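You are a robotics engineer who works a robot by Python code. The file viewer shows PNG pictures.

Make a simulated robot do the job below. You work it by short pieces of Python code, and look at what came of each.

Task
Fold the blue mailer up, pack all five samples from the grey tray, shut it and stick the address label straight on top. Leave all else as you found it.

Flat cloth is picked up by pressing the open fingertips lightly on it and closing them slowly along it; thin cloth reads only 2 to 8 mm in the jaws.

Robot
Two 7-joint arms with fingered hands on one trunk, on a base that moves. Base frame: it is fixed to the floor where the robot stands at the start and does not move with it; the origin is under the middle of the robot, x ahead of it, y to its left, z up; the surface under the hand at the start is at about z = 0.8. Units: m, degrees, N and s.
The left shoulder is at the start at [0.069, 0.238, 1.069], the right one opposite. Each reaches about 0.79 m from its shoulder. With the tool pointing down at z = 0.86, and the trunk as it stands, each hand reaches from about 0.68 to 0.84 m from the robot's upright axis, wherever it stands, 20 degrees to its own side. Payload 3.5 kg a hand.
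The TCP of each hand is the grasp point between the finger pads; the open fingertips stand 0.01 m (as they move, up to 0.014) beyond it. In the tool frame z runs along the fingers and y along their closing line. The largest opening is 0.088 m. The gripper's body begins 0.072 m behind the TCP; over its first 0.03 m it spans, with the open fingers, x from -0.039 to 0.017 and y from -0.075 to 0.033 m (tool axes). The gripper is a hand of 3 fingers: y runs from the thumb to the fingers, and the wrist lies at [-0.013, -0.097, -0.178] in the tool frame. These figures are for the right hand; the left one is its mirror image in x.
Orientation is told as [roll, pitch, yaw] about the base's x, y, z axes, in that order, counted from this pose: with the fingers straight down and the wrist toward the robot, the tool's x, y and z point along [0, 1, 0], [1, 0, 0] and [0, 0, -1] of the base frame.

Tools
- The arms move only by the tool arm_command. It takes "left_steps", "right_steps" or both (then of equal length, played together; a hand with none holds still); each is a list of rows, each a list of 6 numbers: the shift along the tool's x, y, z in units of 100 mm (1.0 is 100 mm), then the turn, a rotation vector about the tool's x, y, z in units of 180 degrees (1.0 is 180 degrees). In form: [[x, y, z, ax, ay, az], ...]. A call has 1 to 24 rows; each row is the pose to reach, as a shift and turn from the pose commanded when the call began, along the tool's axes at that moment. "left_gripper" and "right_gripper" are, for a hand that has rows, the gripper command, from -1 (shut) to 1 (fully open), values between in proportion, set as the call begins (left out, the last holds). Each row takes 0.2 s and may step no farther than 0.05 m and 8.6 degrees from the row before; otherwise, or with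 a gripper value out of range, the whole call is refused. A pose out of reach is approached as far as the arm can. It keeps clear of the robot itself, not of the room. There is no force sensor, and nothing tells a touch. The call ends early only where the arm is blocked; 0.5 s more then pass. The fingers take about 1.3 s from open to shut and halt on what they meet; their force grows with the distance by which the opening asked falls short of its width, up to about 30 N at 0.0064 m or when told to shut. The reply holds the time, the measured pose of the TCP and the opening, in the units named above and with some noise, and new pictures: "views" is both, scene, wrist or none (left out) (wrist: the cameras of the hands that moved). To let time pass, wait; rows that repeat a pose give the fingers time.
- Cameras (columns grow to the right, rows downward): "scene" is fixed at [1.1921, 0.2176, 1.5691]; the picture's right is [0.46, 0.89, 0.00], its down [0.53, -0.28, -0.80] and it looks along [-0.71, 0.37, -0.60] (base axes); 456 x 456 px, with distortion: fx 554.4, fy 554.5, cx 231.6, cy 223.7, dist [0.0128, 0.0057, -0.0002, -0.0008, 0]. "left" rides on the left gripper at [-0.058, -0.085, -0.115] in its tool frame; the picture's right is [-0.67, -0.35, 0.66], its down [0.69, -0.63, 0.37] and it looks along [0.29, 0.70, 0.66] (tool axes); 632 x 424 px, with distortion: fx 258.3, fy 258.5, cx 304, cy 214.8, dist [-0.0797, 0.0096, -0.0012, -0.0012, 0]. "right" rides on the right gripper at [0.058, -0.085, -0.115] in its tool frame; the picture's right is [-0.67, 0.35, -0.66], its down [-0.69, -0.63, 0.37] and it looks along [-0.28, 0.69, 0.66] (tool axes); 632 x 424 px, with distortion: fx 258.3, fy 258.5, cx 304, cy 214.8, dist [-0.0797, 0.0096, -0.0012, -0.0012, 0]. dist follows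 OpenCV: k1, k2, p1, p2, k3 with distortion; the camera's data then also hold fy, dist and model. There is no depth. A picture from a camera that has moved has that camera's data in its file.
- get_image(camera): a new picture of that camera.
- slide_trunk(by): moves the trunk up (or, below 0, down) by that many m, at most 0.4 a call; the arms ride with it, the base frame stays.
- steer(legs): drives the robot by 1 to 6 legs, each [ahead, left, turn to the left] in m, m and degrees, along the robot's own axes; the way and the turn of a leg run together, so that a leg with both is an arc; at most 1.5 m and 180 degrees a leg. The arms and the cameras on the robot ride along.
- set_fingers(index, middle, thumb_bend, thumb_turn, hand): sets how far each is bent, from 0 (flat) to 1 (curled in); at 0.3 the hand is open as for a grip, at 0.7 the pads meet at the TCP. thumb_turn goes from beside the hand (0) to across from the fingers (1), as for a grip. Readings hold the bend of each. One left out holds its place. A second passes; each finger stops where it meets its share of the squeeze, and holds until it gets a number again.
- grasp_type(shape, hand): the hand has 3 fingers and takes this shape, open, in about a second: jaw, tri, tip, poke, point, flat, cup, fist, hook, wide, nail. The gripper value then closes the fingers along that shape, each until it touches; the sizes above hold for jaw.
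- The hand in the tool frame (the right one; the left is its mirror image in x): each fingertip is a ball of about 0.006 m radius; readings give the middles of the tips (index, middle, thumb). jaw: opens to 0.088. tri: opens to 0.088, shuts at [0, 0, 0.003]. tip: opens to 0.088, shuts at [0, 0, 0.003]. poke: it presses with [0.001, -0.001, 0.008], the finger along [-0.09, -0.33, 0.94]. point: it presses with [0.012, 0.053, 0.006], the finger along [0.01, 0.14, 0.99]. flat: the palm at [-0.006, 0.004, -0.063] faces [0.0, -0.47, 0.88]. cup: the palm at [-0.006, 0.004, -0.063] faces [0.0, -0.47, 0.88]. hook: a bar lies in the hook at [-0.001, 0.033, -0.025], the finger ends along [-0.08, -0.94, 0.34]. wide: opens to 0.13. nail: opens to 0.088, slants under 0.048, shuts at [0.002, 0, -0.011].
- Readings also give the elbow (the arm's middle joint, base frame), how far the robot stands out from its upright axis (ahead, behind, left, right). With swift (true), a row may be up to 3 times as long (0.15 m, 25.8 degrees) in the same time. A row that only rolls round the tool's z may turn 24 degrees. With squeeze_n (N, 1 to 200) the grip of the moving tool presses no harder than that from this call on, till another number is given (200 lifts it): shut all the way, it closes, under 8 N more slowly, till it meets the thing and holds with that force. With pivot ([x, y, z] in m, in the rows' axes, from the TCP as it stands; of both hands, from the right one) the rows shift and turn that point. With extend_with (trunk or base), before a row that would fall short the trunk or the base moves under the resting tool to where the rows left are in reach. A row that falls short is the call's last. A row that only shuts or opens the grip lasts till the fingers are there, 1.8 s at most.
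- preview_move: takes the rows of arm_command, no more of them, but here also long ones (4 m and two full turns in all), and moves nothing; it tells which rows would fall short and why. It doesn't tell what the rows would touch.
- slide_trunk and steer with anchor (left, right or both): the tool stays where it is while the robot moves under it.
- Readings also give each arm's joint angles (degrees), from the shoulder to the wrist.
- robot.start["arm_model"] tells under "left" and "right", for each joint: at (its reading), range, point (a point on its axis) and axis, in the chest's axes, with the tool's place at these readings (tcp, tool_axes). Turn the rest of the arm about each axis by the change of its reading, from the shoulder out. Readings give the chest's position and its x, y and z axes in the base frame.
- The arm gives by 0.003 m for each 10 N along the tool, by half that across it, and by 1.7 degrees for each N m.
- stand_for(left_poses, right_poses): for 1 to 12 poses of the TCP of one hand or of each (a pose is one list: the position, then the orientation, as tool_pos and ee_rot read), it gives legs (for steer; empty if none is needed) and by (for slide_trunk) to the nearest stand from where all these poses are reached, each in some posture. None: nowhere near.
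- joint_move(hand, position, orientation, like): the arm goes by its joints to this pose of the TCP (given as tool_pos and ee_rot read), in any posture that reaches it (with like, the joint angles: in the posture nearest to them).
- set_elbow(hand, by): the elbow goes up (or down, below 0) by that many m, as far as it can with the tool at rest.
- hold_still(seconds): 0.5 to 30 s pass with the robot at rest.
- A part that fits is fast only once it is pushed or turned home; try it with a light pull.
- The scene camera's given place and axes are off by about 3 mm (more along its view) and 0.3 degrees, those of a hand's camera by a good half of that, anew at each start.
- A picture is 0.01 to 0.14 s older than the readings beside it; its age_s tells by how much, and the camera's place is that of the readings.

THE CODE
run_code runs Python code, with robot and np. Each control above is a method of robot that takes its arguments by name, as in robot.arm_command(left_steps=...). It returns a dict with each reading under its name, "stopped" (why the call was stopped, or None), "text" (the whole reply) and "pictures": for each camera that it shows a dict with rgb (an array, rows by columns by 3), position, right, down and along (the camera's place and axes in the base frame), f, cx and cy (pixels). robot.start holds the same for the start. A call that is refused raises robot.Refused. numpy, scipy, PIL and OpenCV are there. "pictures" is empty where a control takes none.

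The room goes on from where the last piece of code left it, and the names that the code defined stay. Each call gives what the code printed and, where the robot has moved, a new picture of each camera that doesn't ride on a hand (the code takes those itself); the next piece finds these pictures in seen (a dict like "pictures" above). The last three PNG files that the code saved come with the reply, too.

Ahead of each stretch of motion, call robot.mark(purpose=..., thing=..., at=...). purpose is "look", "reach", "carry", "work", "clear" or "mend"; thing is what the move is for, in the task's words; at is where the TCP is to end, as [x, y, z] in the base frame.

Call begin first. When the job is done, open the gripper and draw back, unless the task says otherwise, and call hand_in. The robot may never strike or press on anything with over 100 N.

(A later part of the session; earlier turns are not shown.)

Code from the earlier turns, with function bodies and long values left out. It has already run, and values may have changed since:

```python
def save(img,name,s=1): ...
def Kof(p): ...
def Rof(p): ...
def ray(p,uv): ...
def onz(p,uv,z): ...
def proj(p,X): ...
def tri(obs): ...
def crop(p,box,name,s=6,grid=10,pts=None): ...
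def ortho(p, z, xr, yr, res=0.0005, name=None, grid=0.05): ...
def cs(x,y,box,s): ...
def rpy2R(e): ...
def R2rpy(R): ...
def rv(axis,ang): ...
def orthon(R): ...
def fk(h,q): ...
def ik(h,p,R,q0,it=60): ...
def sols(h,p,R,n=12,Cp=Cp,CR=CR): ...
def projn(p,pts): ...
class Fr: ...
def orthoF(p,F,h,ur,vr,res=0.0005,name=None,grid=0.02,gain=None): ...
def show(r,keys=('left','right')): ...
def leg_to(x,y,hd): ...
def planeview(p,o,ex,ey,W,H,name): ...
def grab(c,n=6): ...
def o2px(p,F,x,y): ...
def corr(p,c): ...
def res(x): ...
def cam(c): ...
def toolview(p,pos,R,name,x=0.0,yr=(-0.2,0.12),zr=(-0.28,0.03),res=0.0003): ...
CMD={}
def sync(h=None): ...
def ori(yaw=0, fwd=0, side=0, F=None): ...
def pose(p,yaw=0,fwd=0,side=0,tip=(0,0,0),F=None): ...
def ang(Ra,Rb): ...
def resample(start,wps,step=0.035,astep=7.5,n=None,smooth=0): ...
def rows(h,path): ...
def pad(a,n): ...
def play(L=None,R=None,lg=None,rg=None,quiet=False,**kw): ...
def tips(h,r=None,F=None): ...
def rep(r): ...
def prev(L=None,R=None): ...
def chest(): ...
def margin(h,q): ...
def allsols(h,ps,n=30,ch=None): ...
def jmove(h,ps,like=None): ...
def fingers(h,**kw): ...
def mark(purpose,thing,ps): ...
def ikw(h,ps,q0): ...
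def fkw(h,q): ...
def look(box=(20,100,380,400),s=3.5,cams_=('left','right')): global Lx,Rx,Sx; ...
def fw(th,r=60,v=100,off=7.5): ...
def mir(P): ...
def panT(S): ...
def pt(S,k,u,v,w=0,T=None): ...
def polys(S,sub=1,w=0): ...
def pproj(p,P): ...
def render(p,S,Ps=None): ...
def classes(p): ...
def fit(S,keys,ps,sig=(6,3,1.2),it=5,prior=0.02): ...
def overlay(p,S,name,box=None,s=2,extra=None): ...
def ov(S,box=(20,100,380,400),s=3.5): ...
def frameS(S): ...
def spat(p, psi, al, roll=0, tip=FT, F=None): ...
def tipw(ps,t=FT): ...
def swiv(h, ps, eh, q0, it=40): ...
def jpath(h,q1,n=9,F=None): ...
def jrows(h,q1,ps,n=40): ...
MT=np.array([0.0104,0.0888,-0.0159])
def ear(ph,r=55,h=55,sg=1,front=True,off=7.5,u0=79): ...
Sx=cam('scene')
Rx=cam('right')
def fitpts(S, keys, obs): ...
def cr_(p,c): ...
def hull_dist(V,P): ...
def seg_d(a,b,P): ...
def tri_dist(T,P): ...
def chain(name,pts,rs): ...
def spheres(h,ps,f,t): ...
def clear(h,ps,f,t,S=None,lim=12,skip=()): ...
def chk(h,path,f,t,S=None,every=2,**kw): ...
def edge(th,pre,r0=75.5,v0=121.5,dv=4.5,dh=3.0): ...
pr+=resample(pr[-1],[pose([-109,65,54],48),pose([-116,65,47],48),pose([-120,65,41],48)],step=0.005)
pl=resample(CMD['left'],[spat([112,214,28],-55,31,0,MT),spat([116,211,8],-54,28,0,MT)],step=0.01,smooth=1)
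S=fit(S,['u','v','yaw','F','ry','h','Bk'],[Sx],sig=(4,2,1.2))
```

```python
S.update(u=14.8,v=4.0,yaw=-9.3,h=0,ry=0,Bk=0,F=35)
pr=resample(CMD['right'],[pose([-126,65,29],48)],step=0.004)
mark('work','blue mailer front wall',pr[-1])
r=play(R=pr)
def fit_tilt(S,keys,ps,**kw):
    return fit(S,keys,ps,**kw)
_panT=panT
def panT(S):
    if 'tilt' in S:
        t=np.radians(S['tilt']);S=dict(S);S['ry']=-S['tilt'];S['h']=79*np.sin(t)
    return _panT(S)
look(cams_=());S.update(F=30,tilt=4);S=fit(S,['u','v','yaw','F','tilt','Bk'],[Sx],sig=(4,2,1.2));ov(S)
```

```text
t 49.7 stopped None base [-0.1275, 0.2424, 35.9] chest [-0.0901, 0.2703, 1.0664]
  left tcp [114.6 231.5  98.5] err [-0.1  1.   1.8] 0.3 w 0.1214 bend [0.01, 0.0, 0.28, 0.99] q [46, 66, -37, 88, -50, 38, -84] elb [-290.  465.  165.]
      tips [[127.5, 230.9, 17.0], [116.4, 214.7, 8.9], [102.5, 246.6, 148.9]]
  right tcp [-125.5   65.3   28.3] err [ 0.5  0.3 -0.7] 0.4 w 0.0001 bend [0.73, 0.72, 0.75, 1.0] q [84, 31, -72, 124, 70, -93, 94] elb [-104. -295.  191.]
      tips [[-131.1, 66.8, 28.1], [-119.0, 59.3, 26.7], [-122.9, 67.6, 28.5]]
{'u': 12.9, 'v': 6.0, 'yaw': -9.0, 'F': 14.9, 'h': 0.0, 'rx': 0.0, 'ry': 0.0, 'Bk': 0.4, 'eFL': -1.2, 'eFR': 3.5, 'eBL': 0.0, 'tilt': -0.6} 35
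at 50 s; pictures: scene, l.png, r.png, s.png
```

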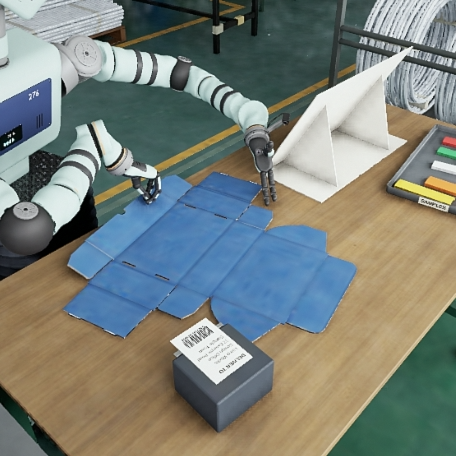

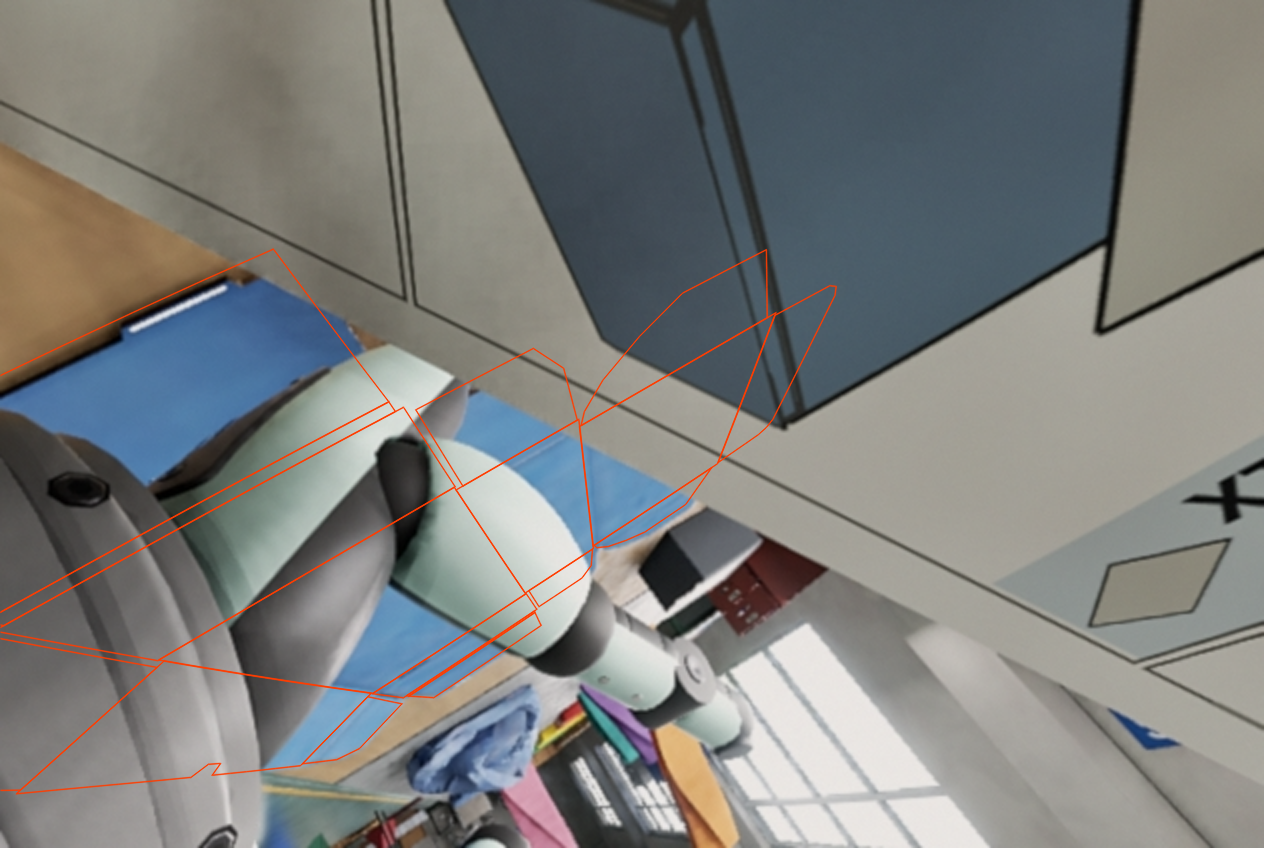

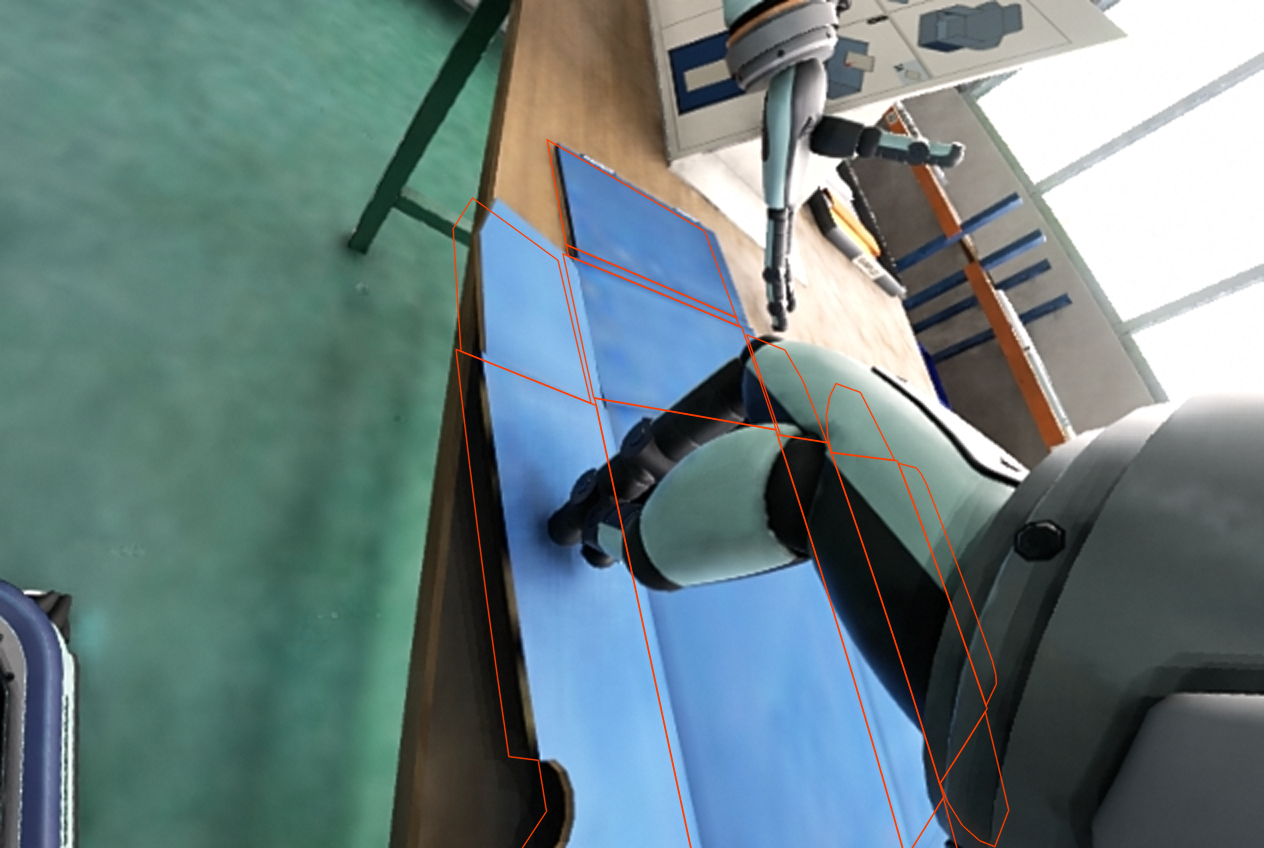

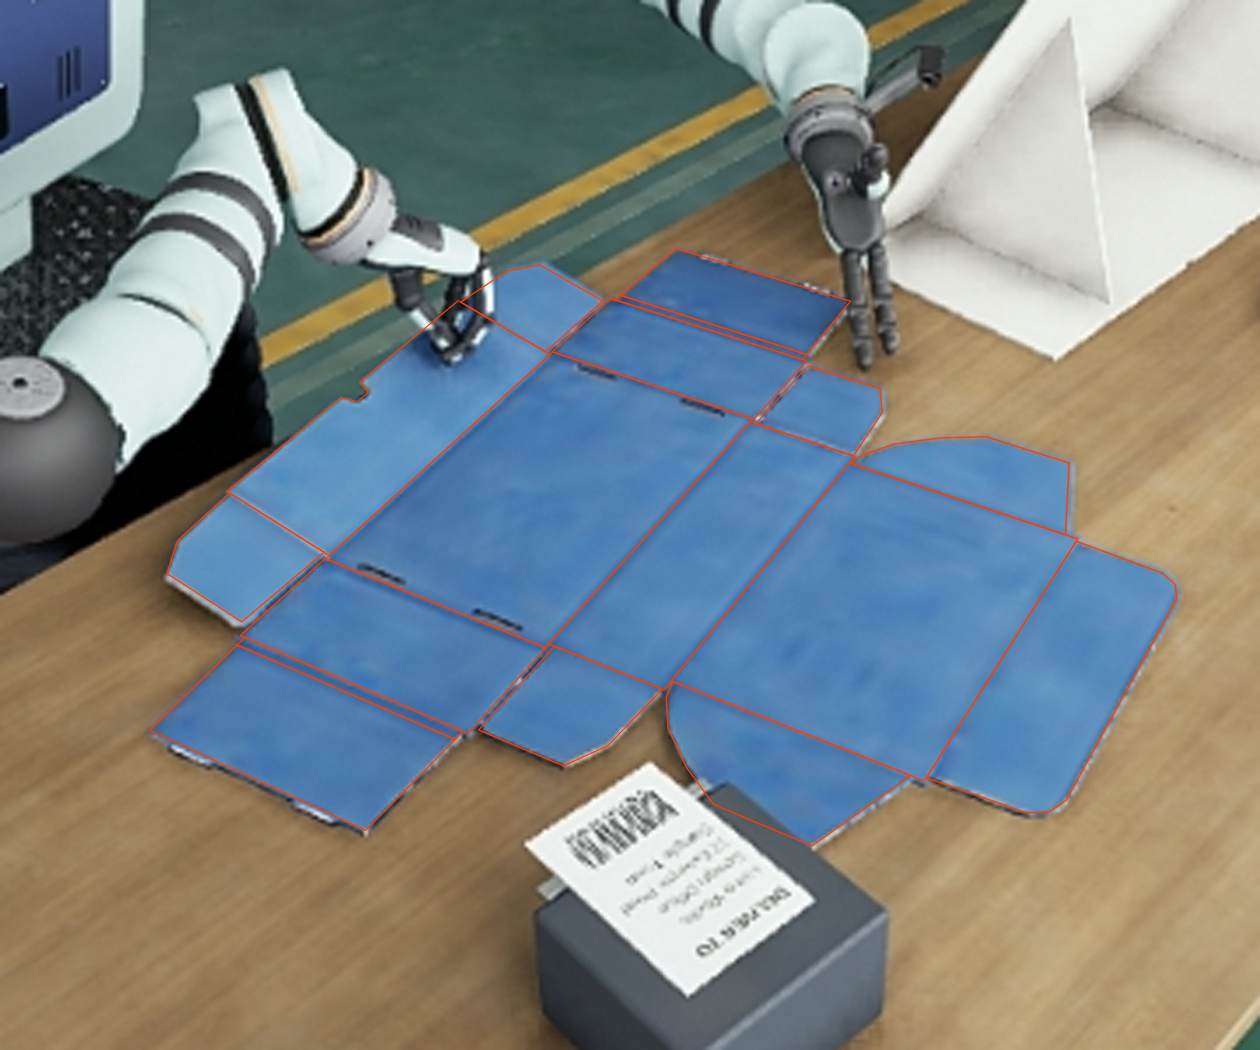

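```python
S.pop('tilt');S.update(u=14.8,v=4.0,yaw=-9.3,h=0,ry=0,Bk=0,F=50,eFL=0,eFR=0)
pr=resample(CMD['right'],[pose([-116,62,55],44),pose([-106,55,80],34),pose([-112,45,92],15,8)],step=0.02,smooth=1)
chk('right',pr,'shut','shut',S);prev(R=pr)
mark('reach','blue mailer front wall',pr[-1])
r=play(R=pr[:3],quiet=True);r=play(R=pr[3:],rg=0.1)
look(cams_=());S=fit(S,['F'],[Sx],sig=(4,2,1.2));ov(S)
```

```text
0 [87, 31, -71, 124, 73, -96, 97]  F:mid 3,midtip -4,idx 0,idxtip -4,th -8,thtip 0
2 [93, 32, -71, 124, 81, -105, 112]  F:thtip 12
4 [99, 30, -75, 127, 84, -117, 137]  
5 [103, 29, -79, 128, 88, -124, 150]  
every row is in reach
right fingertips at the last pose, as now bent (base frame): [[0.16, 0.525, 0.889], [0.172, 0.518, 0.889], [0.168, 0.526, 0.892]]
t 51.9 stopped None base [-0.1275, 0.2424, 35.9] chest [-0.0906, 0.2706, 1.0664]
  left tcp [114.5 231.7  98.5] err [-0.3  1.3  1.8] 0.2 w 0.1214 bend [0.01, 0.0, 0.28, 0.99] q [46, 66, -37, 88, -50, 38, -84] elb [-292.  469.  163.]
      tips [[127.3, 231.0, 17.0], [116.3, 214.8, 8.9], [102.3, 247.0, 148.9]]
  right tcp [-111.6   45.1   91.2] err [ 0.4  0.1 -0.8] 0.6 w 0.0461 bend [0.48, 0.48, 0.5, 1.0] q [103, 29, -79, 129, 88, -124, 151] elb [ -95. -252.  284.]
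      tips [[-84.1, 58.3, 93.8], [-80.2, 44.8, 92.2], [-141.7, 36.8, 84.5]]
{'u': 14.8, 'v': 4.0, 'yaw': -9.3, 'F': 42.9, 'h': 0.0, 'rx': 0.0, 'ry': 0.0, 'Bk': 0.0, 'eFL': 0.0, 'eFR': 0.0, 'eBL': 0.0} 44
at 52 s; pictures: scene, l.png, r.png, s.png
```

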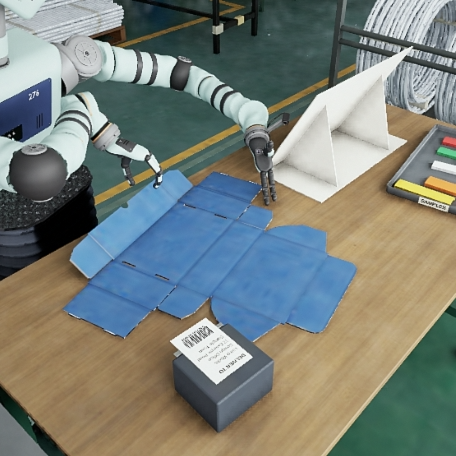

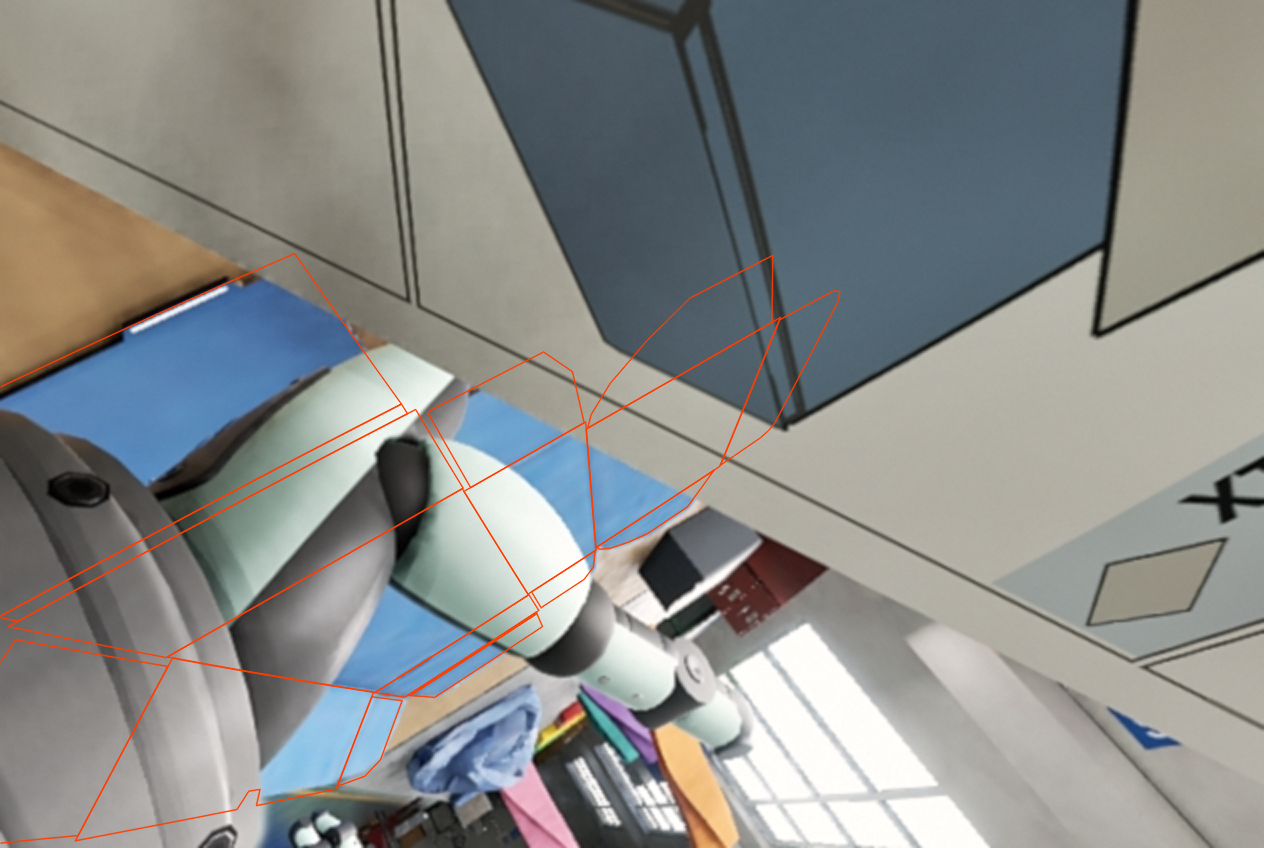

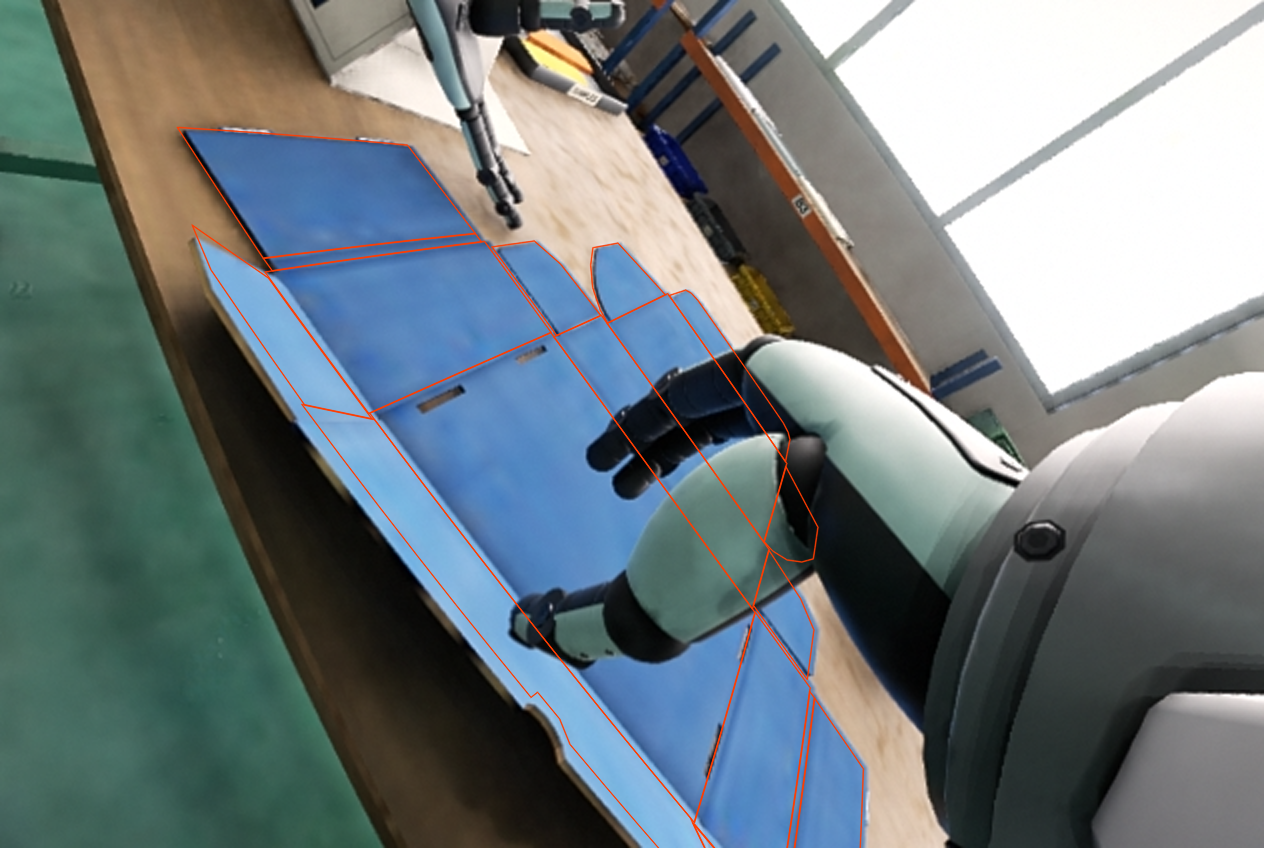

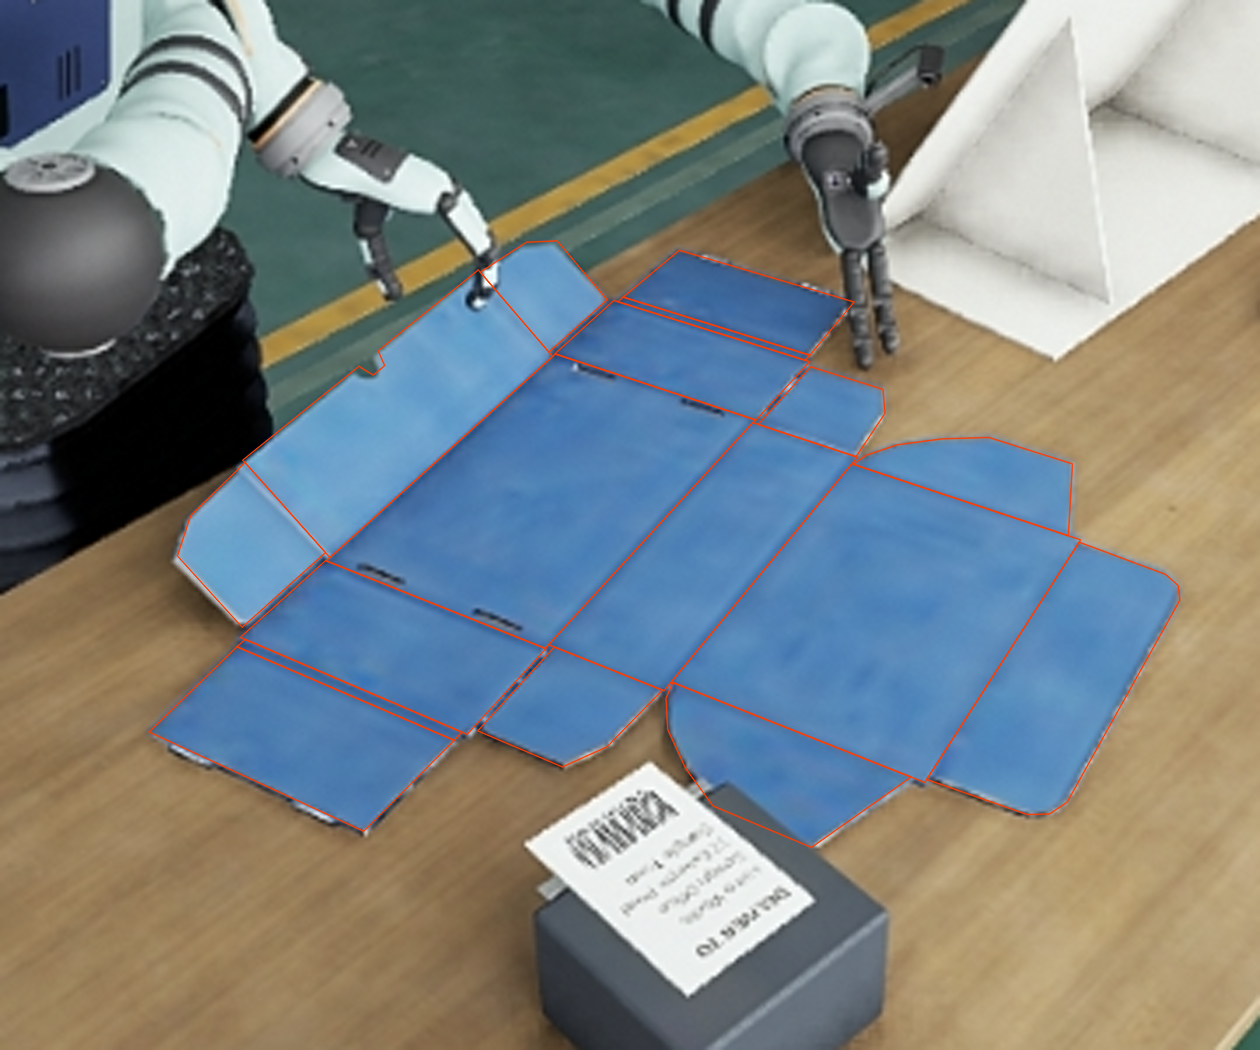

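```python
S['F']=39
pr=resample(CMD['right'],[pose([-124,40,72],17,14),pose([-126,38,50],18,20),pose([-120,38,34],18,20)],step=0.012,smooth=1)
chk('right',pr,'open','open',S);prev(R=pr)
```

```text
0 [102, 28, -81, 131, 85, -125, 153]  
2 [100, 27, -87, 134, 77, -129, 159]  
4 [98, 25, -92, 133, 69, -131, 162]  
5 [97, 25, -93, 132, 66, -130, 160]  table:thtip 10
every row is in reach
right fingertips at the last pose, as now bent (base frame): [[0.176, 0.54, 0.84], [0.187, 0.531, 0.84], [0.144, 0.492, 0.82]]
at 52 s; pictures: scene
```

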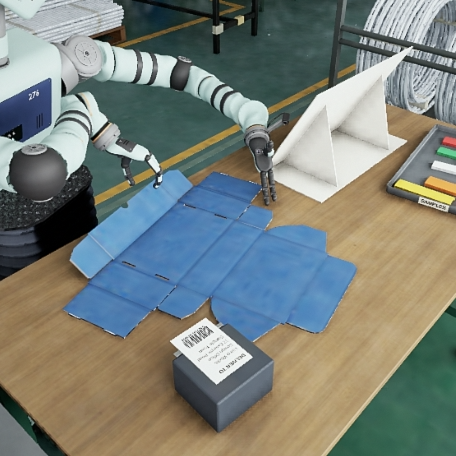

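```python
nxt=resample(pr[-1],[pose([-115,32,60],19,8),pose([-126,14,90],21,-2),pose([-136,0,102],23,-5)],step=0.012)
prev(R=pr+nxt)
mark('reach','blue mailer front wall',pr[-1])
r=play(R=pr,rg=0.55,quiet=True);print(tips('right').round(1))
r=play(R=[CMD['right']],rg=-1)
look(cams_=());S['F']=50;S=fit(S,['u','v','yaw','F'],[Sx],sig=(4,2,1.2));ov(S)
```

```text
every row is in reach
right fingertips at the last pose, as now bent (base frame): [[0.182, 0.501, 0.895], [0.194, 0.493, 0.895], [0.153, 0.447, 0.901]]
[[ -86.4   55.5   41.8]
 [ -82.5   41.7   42.8]
 [-157.8   27.2   16. ]]
t 56.3 stopped None base [-0.1275, 0.2424, 35.9] chest [-0.0905, 0.2697, 1.0687]
  left tcp [114.2 231.3  98.5] err [-0.5  0.9  1.8] 0.2 w 0.1214 bend [0.01, 0.0, 0.28, 0.99] q [46, 66, -37, 88, -50, 38, -84] elb [-292.  469.  163.]
      tips [[127.0, 230.6, 17.0], [116.0, 214.4, 8.9], [102.0, 246.5, 148.9]]
  right tcp [-119.2   37.9   36.4] err [ 0.8 -0.1  2.4] 1.2 w 0.0068 bend [0.7, 0.71, 0.65, 1.0] q [95, 25, -93, 133, 66, -132, 161] elb [ -92. -247.  231.]
      tips [[-112.6, 45.0, 35.9], [-110.6, 29.9, 36.5], [-125.1, 37.9, 34.3]]
{'u': 8.1, 'v': 5.0, 'yaw': -9.0, 'F': 54.5, 'h': 0.0, 'rx': 0.0, 'ry': 0.0, 'Bk': 0.0, 'eFL': 0.0, 'eFR': 0.0, 'eBL': 0.0} 37
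at 56 s; pictures: scene, l.png, r.png, s.png
```

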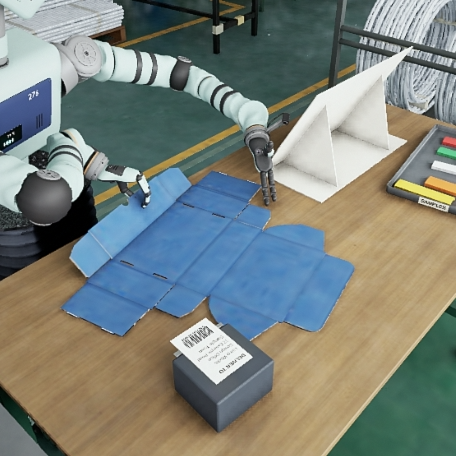

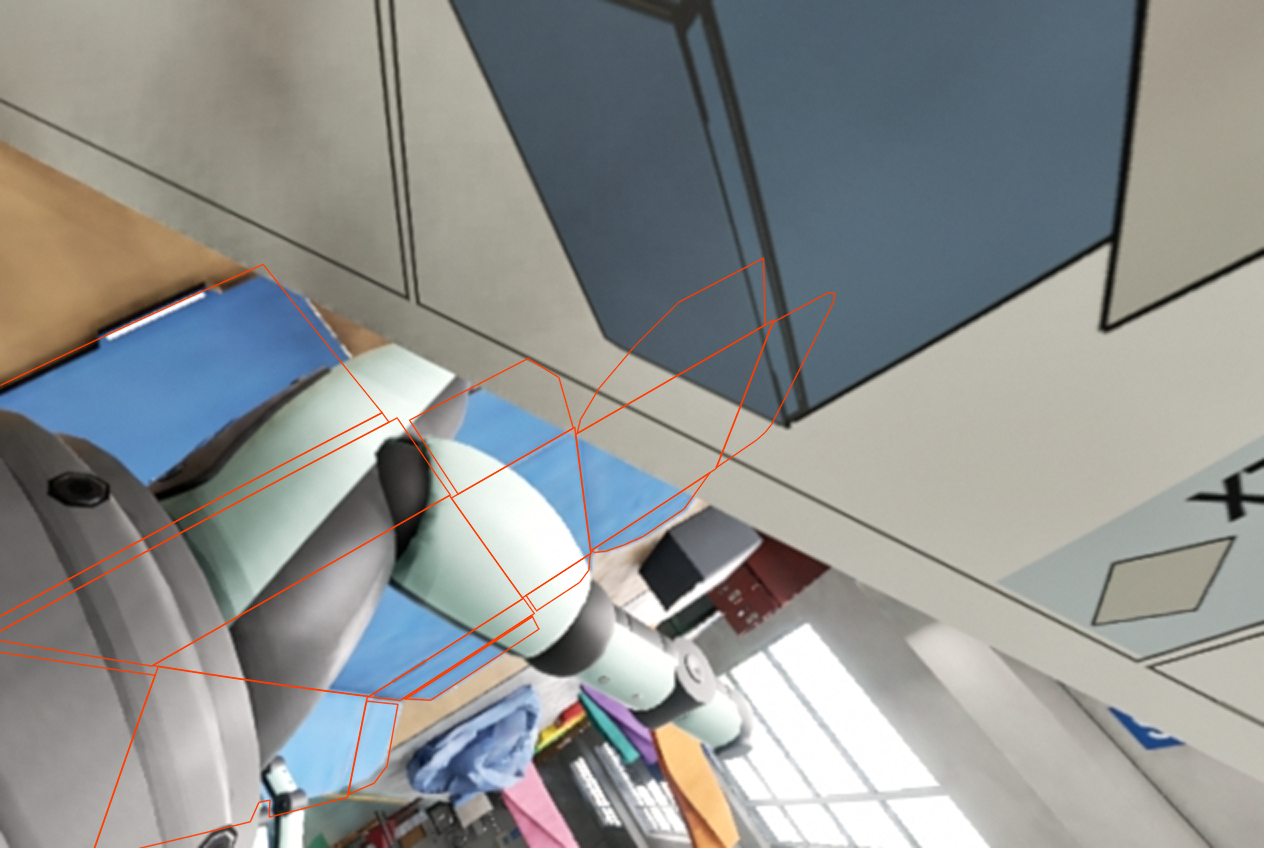

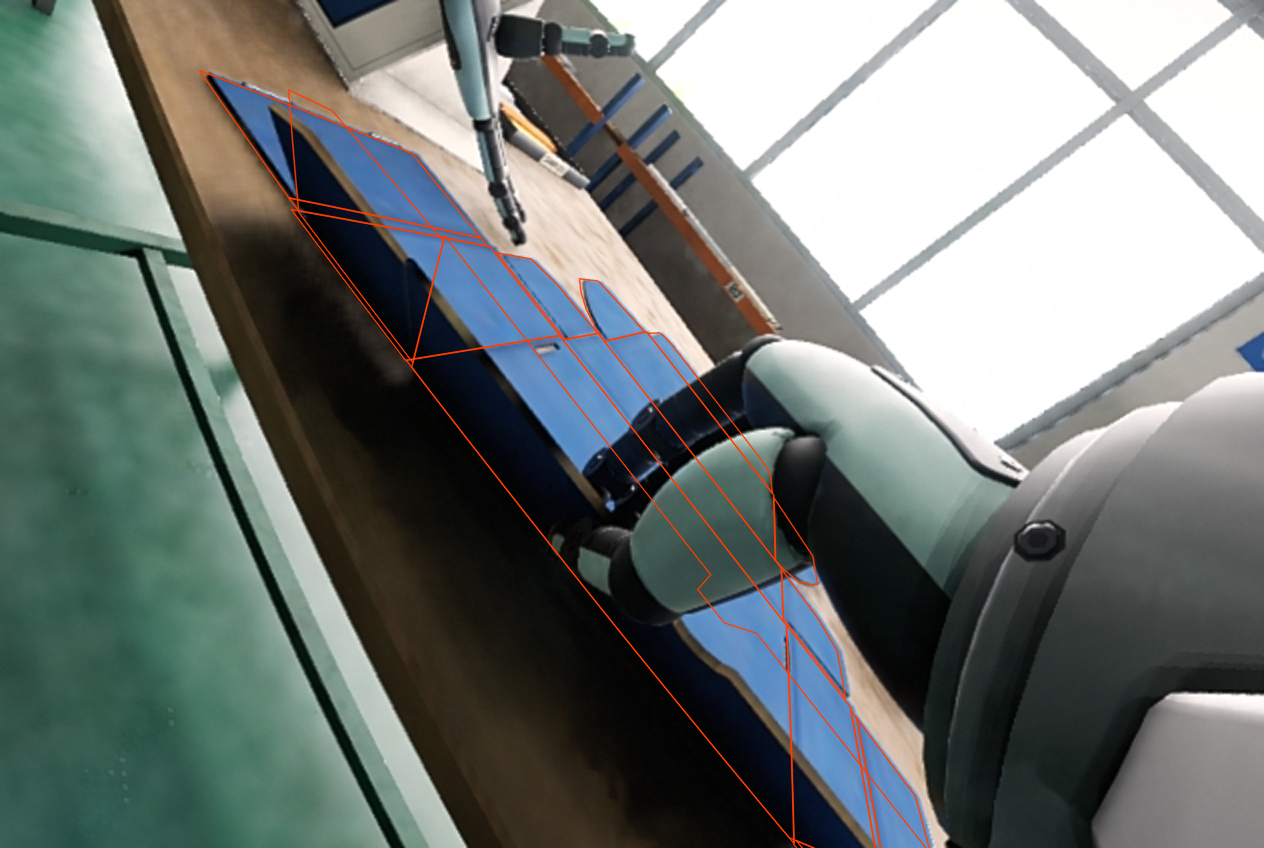

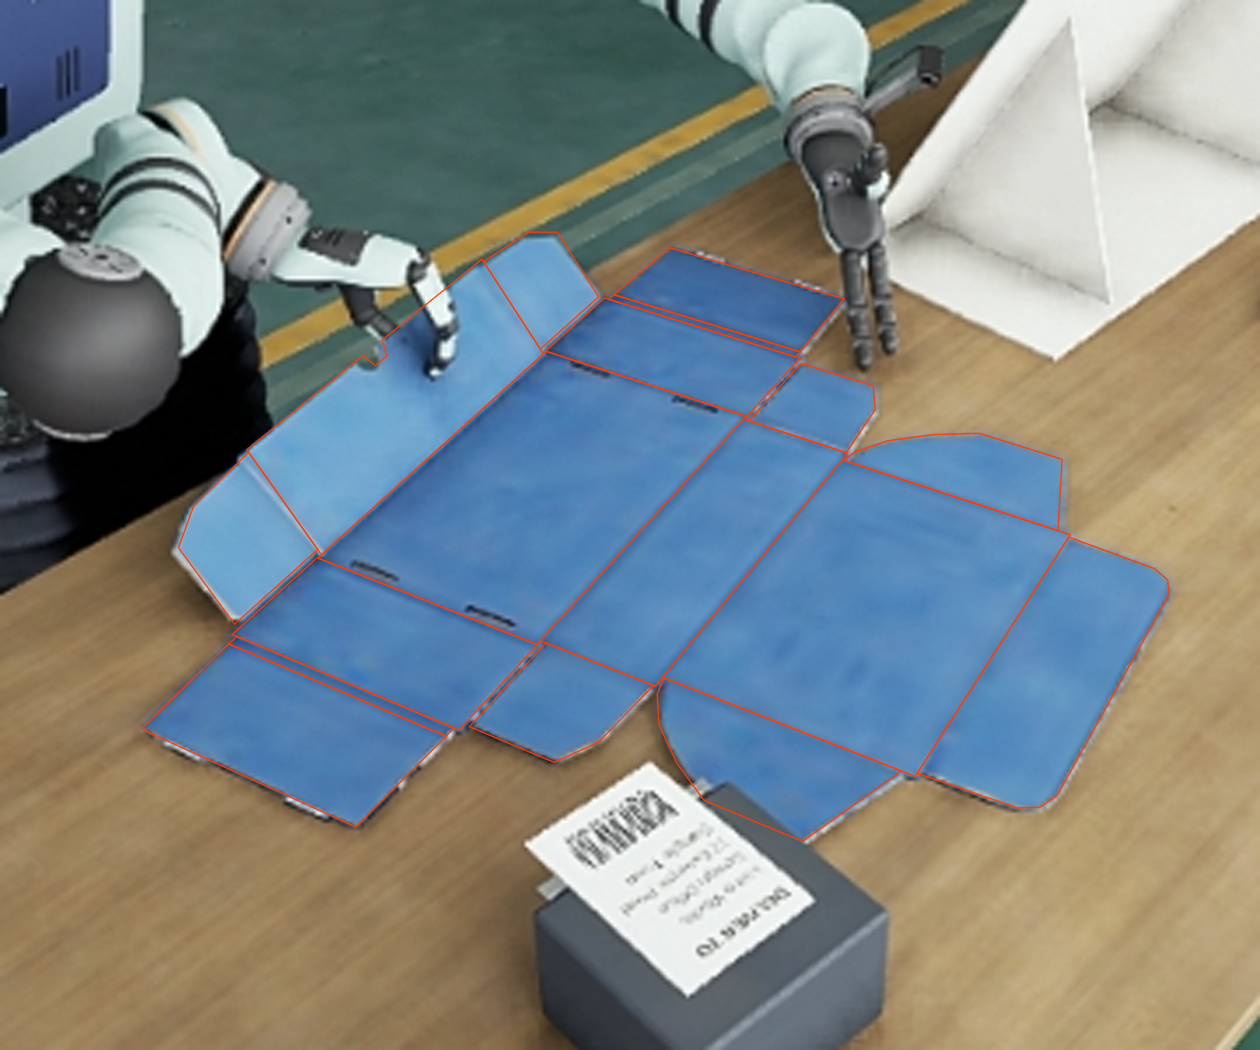

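```python
pr=resample(CMD['right'],[pose([-120,32,52],15,10),pose([-126,18,72],12,2),pose([-134,6,85],10,-4)],step=0.009,astep=4)
chk('right',pr,'shut','shut');prev(R=pr)
mark('carry','blue mailer',pr[-1])
r=play(R=pr)
look(cams_=());S.update(u=-20,v=-18,yaw=-4,h=32,ry=5,F=65)
S=fit(S,['u','v','yaw','F','h','ry','rx','Bk'],[Sx,Lx],sig=(8,4,2,1.2));ov(S)
```

```text
0 [96, 26, -90, 132, 71, -128, 158]  
2 [98, 28, -85, 131, 80, -125, 154]  
4 [100, 31, -81, 131, 89, -123, 153]  
6 [102, 33, -78, 131, 96, -121, 152]  
7 [103, 34, -77, 131, 100, -120, 151]  
every row is in reach
right fingertips at the last pose, as now bent (base frame): [[0.17, 0.487, 0.88], [0.179, 0.476, 0.881], [0.163, 0.477, 0.884]]
t 58.6 stopped None base [-0.1275, 0.2424, 35.9] chest [-0.09, 0.2695, 1.0658]
  left tcp [114.5 231.6  98.6] err [-0.2  1.1  1.9] 0.2 w 0.1214 bend [0.01, 0.0, 0.28, 0.99] q [46, 66, -37, 88, -50, 38, -84] elb [-292.  465.  163.]
      tips [[127.3, 230.9, 17.1], [116.3, 214.7, 9.0], [102.3, 246.8, 149.0]]
  right tcp [-133.6    7.4   84.1] err [ 0.4  1.4 -0.9] 0.5 w 0.0044 bend [0.72, 0.71, 0.65, 1.0] q [103, 35, -77, 132, 100, -120, 152] elb [ -94. -278.  295.]
      tips [[-131.1, 12.7, 83.6], [-129.3, -1.7, 81.6], [-140.5, 5.9, 84.4]]
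{'u': -35.2, 'v': -17.7, 'yaw': -4.2, 'F': 77.1, 'h': 24.0, 'rx': -0.4, 'ry': 10.4, 'Bk': 8.4, 'eFL': 0.0, 'eFR': 0.0, 'eBL': 0.0} 156
at 59 s; pictures: scene, l.png, r.png, s.png
```

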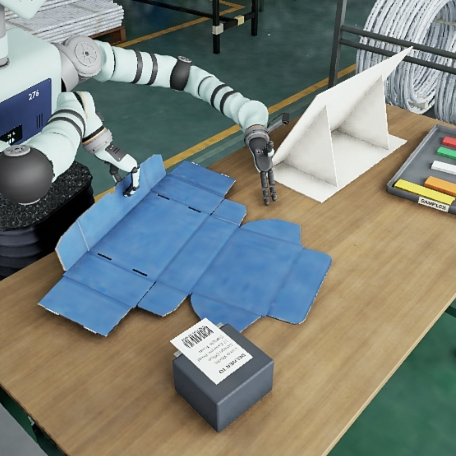

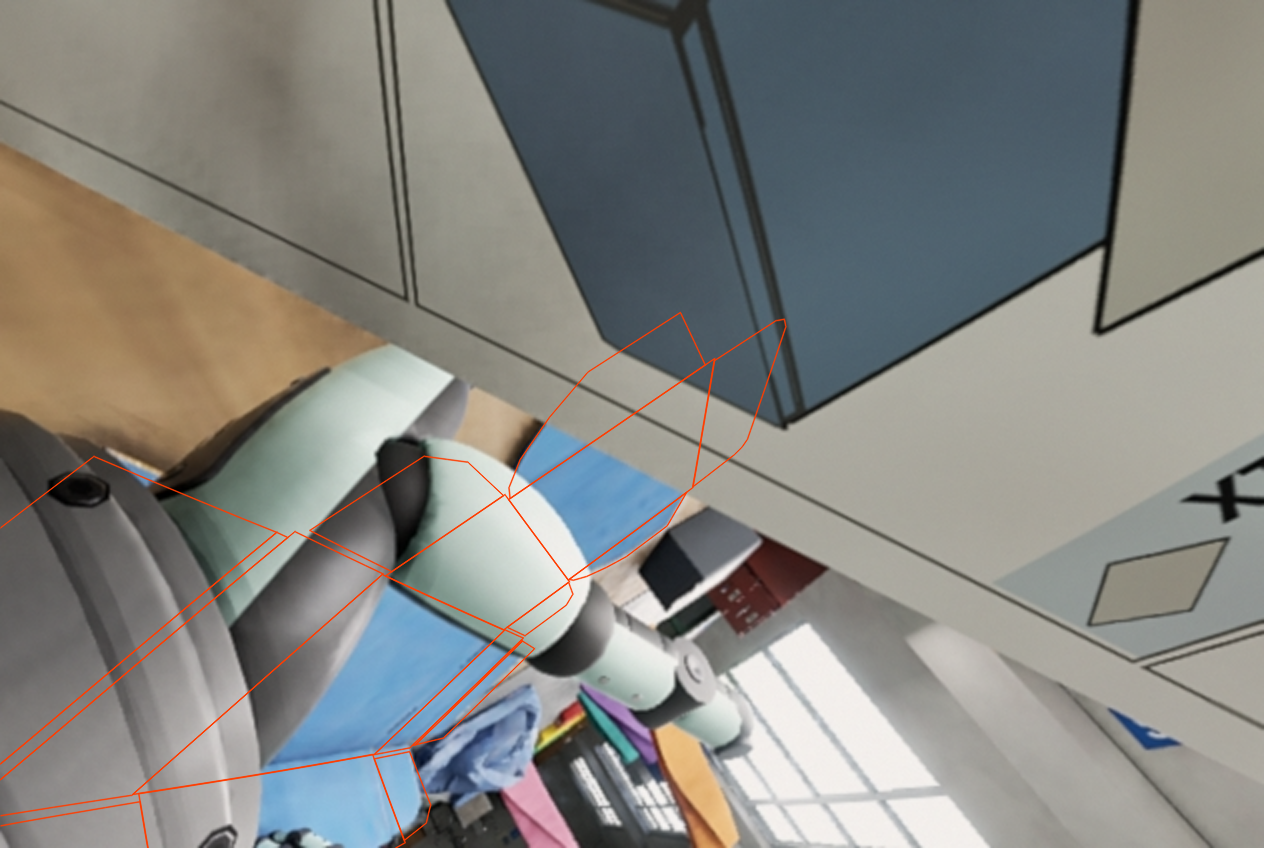

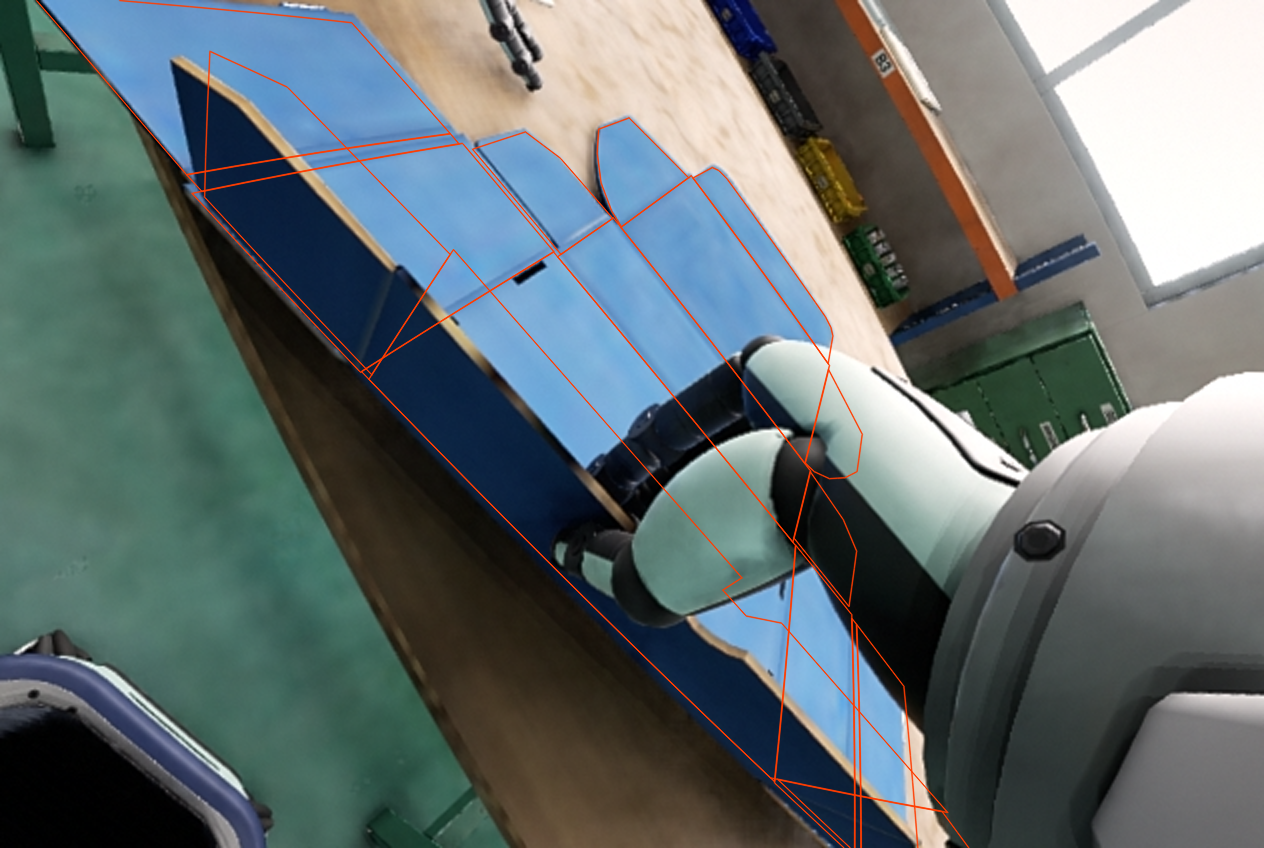

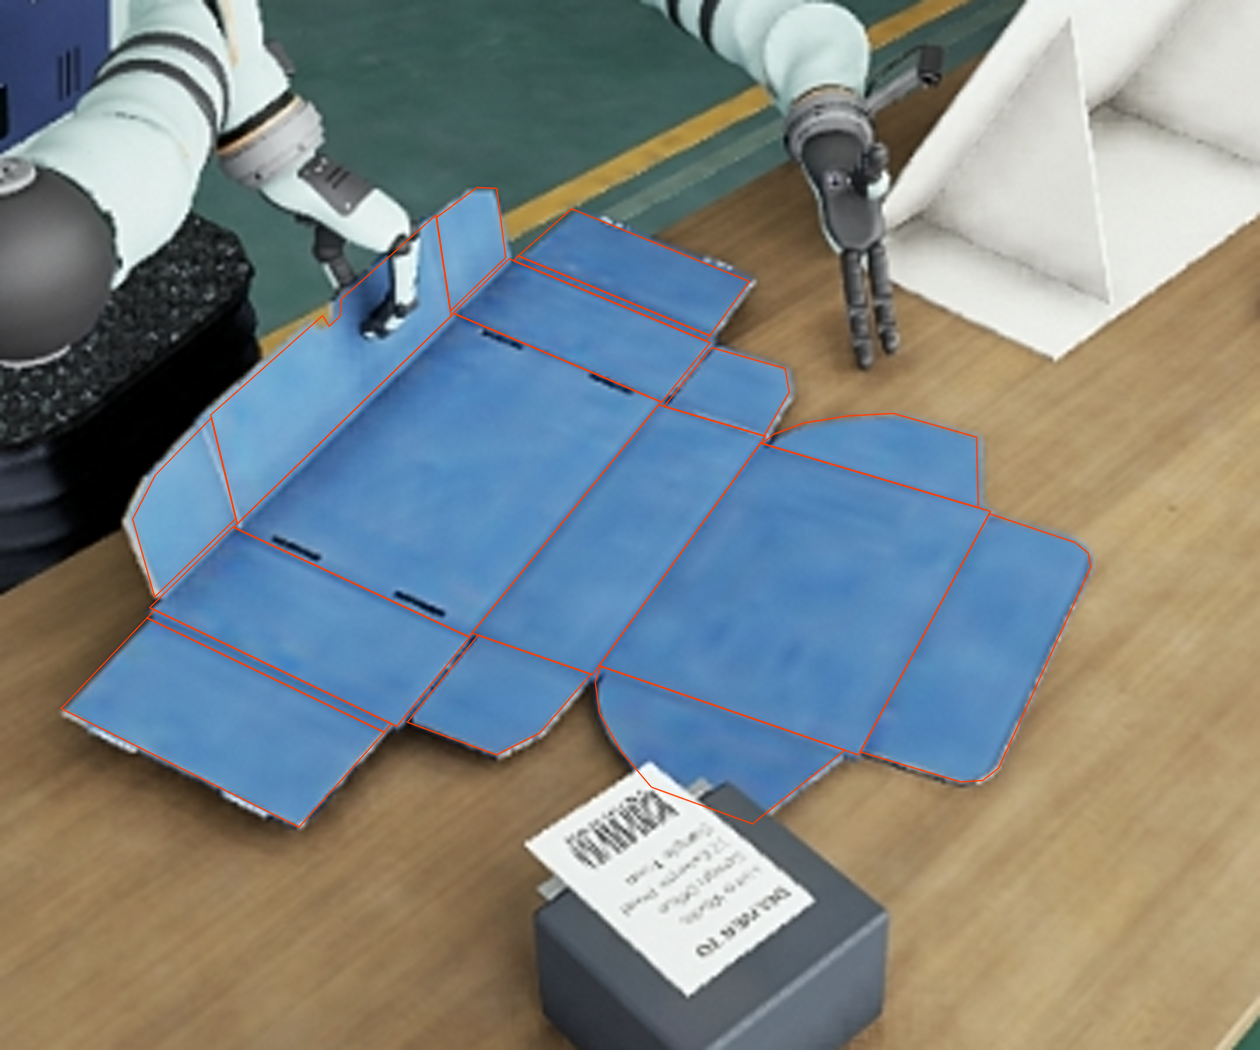

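```python
overlay(Rx,None,'r.png',(210,10,370,130),8);crop(Sx,(190,170,310,250),'s.png',10,grid=0)
```

```text
at 59 s; pictures: r.png, s.png
```

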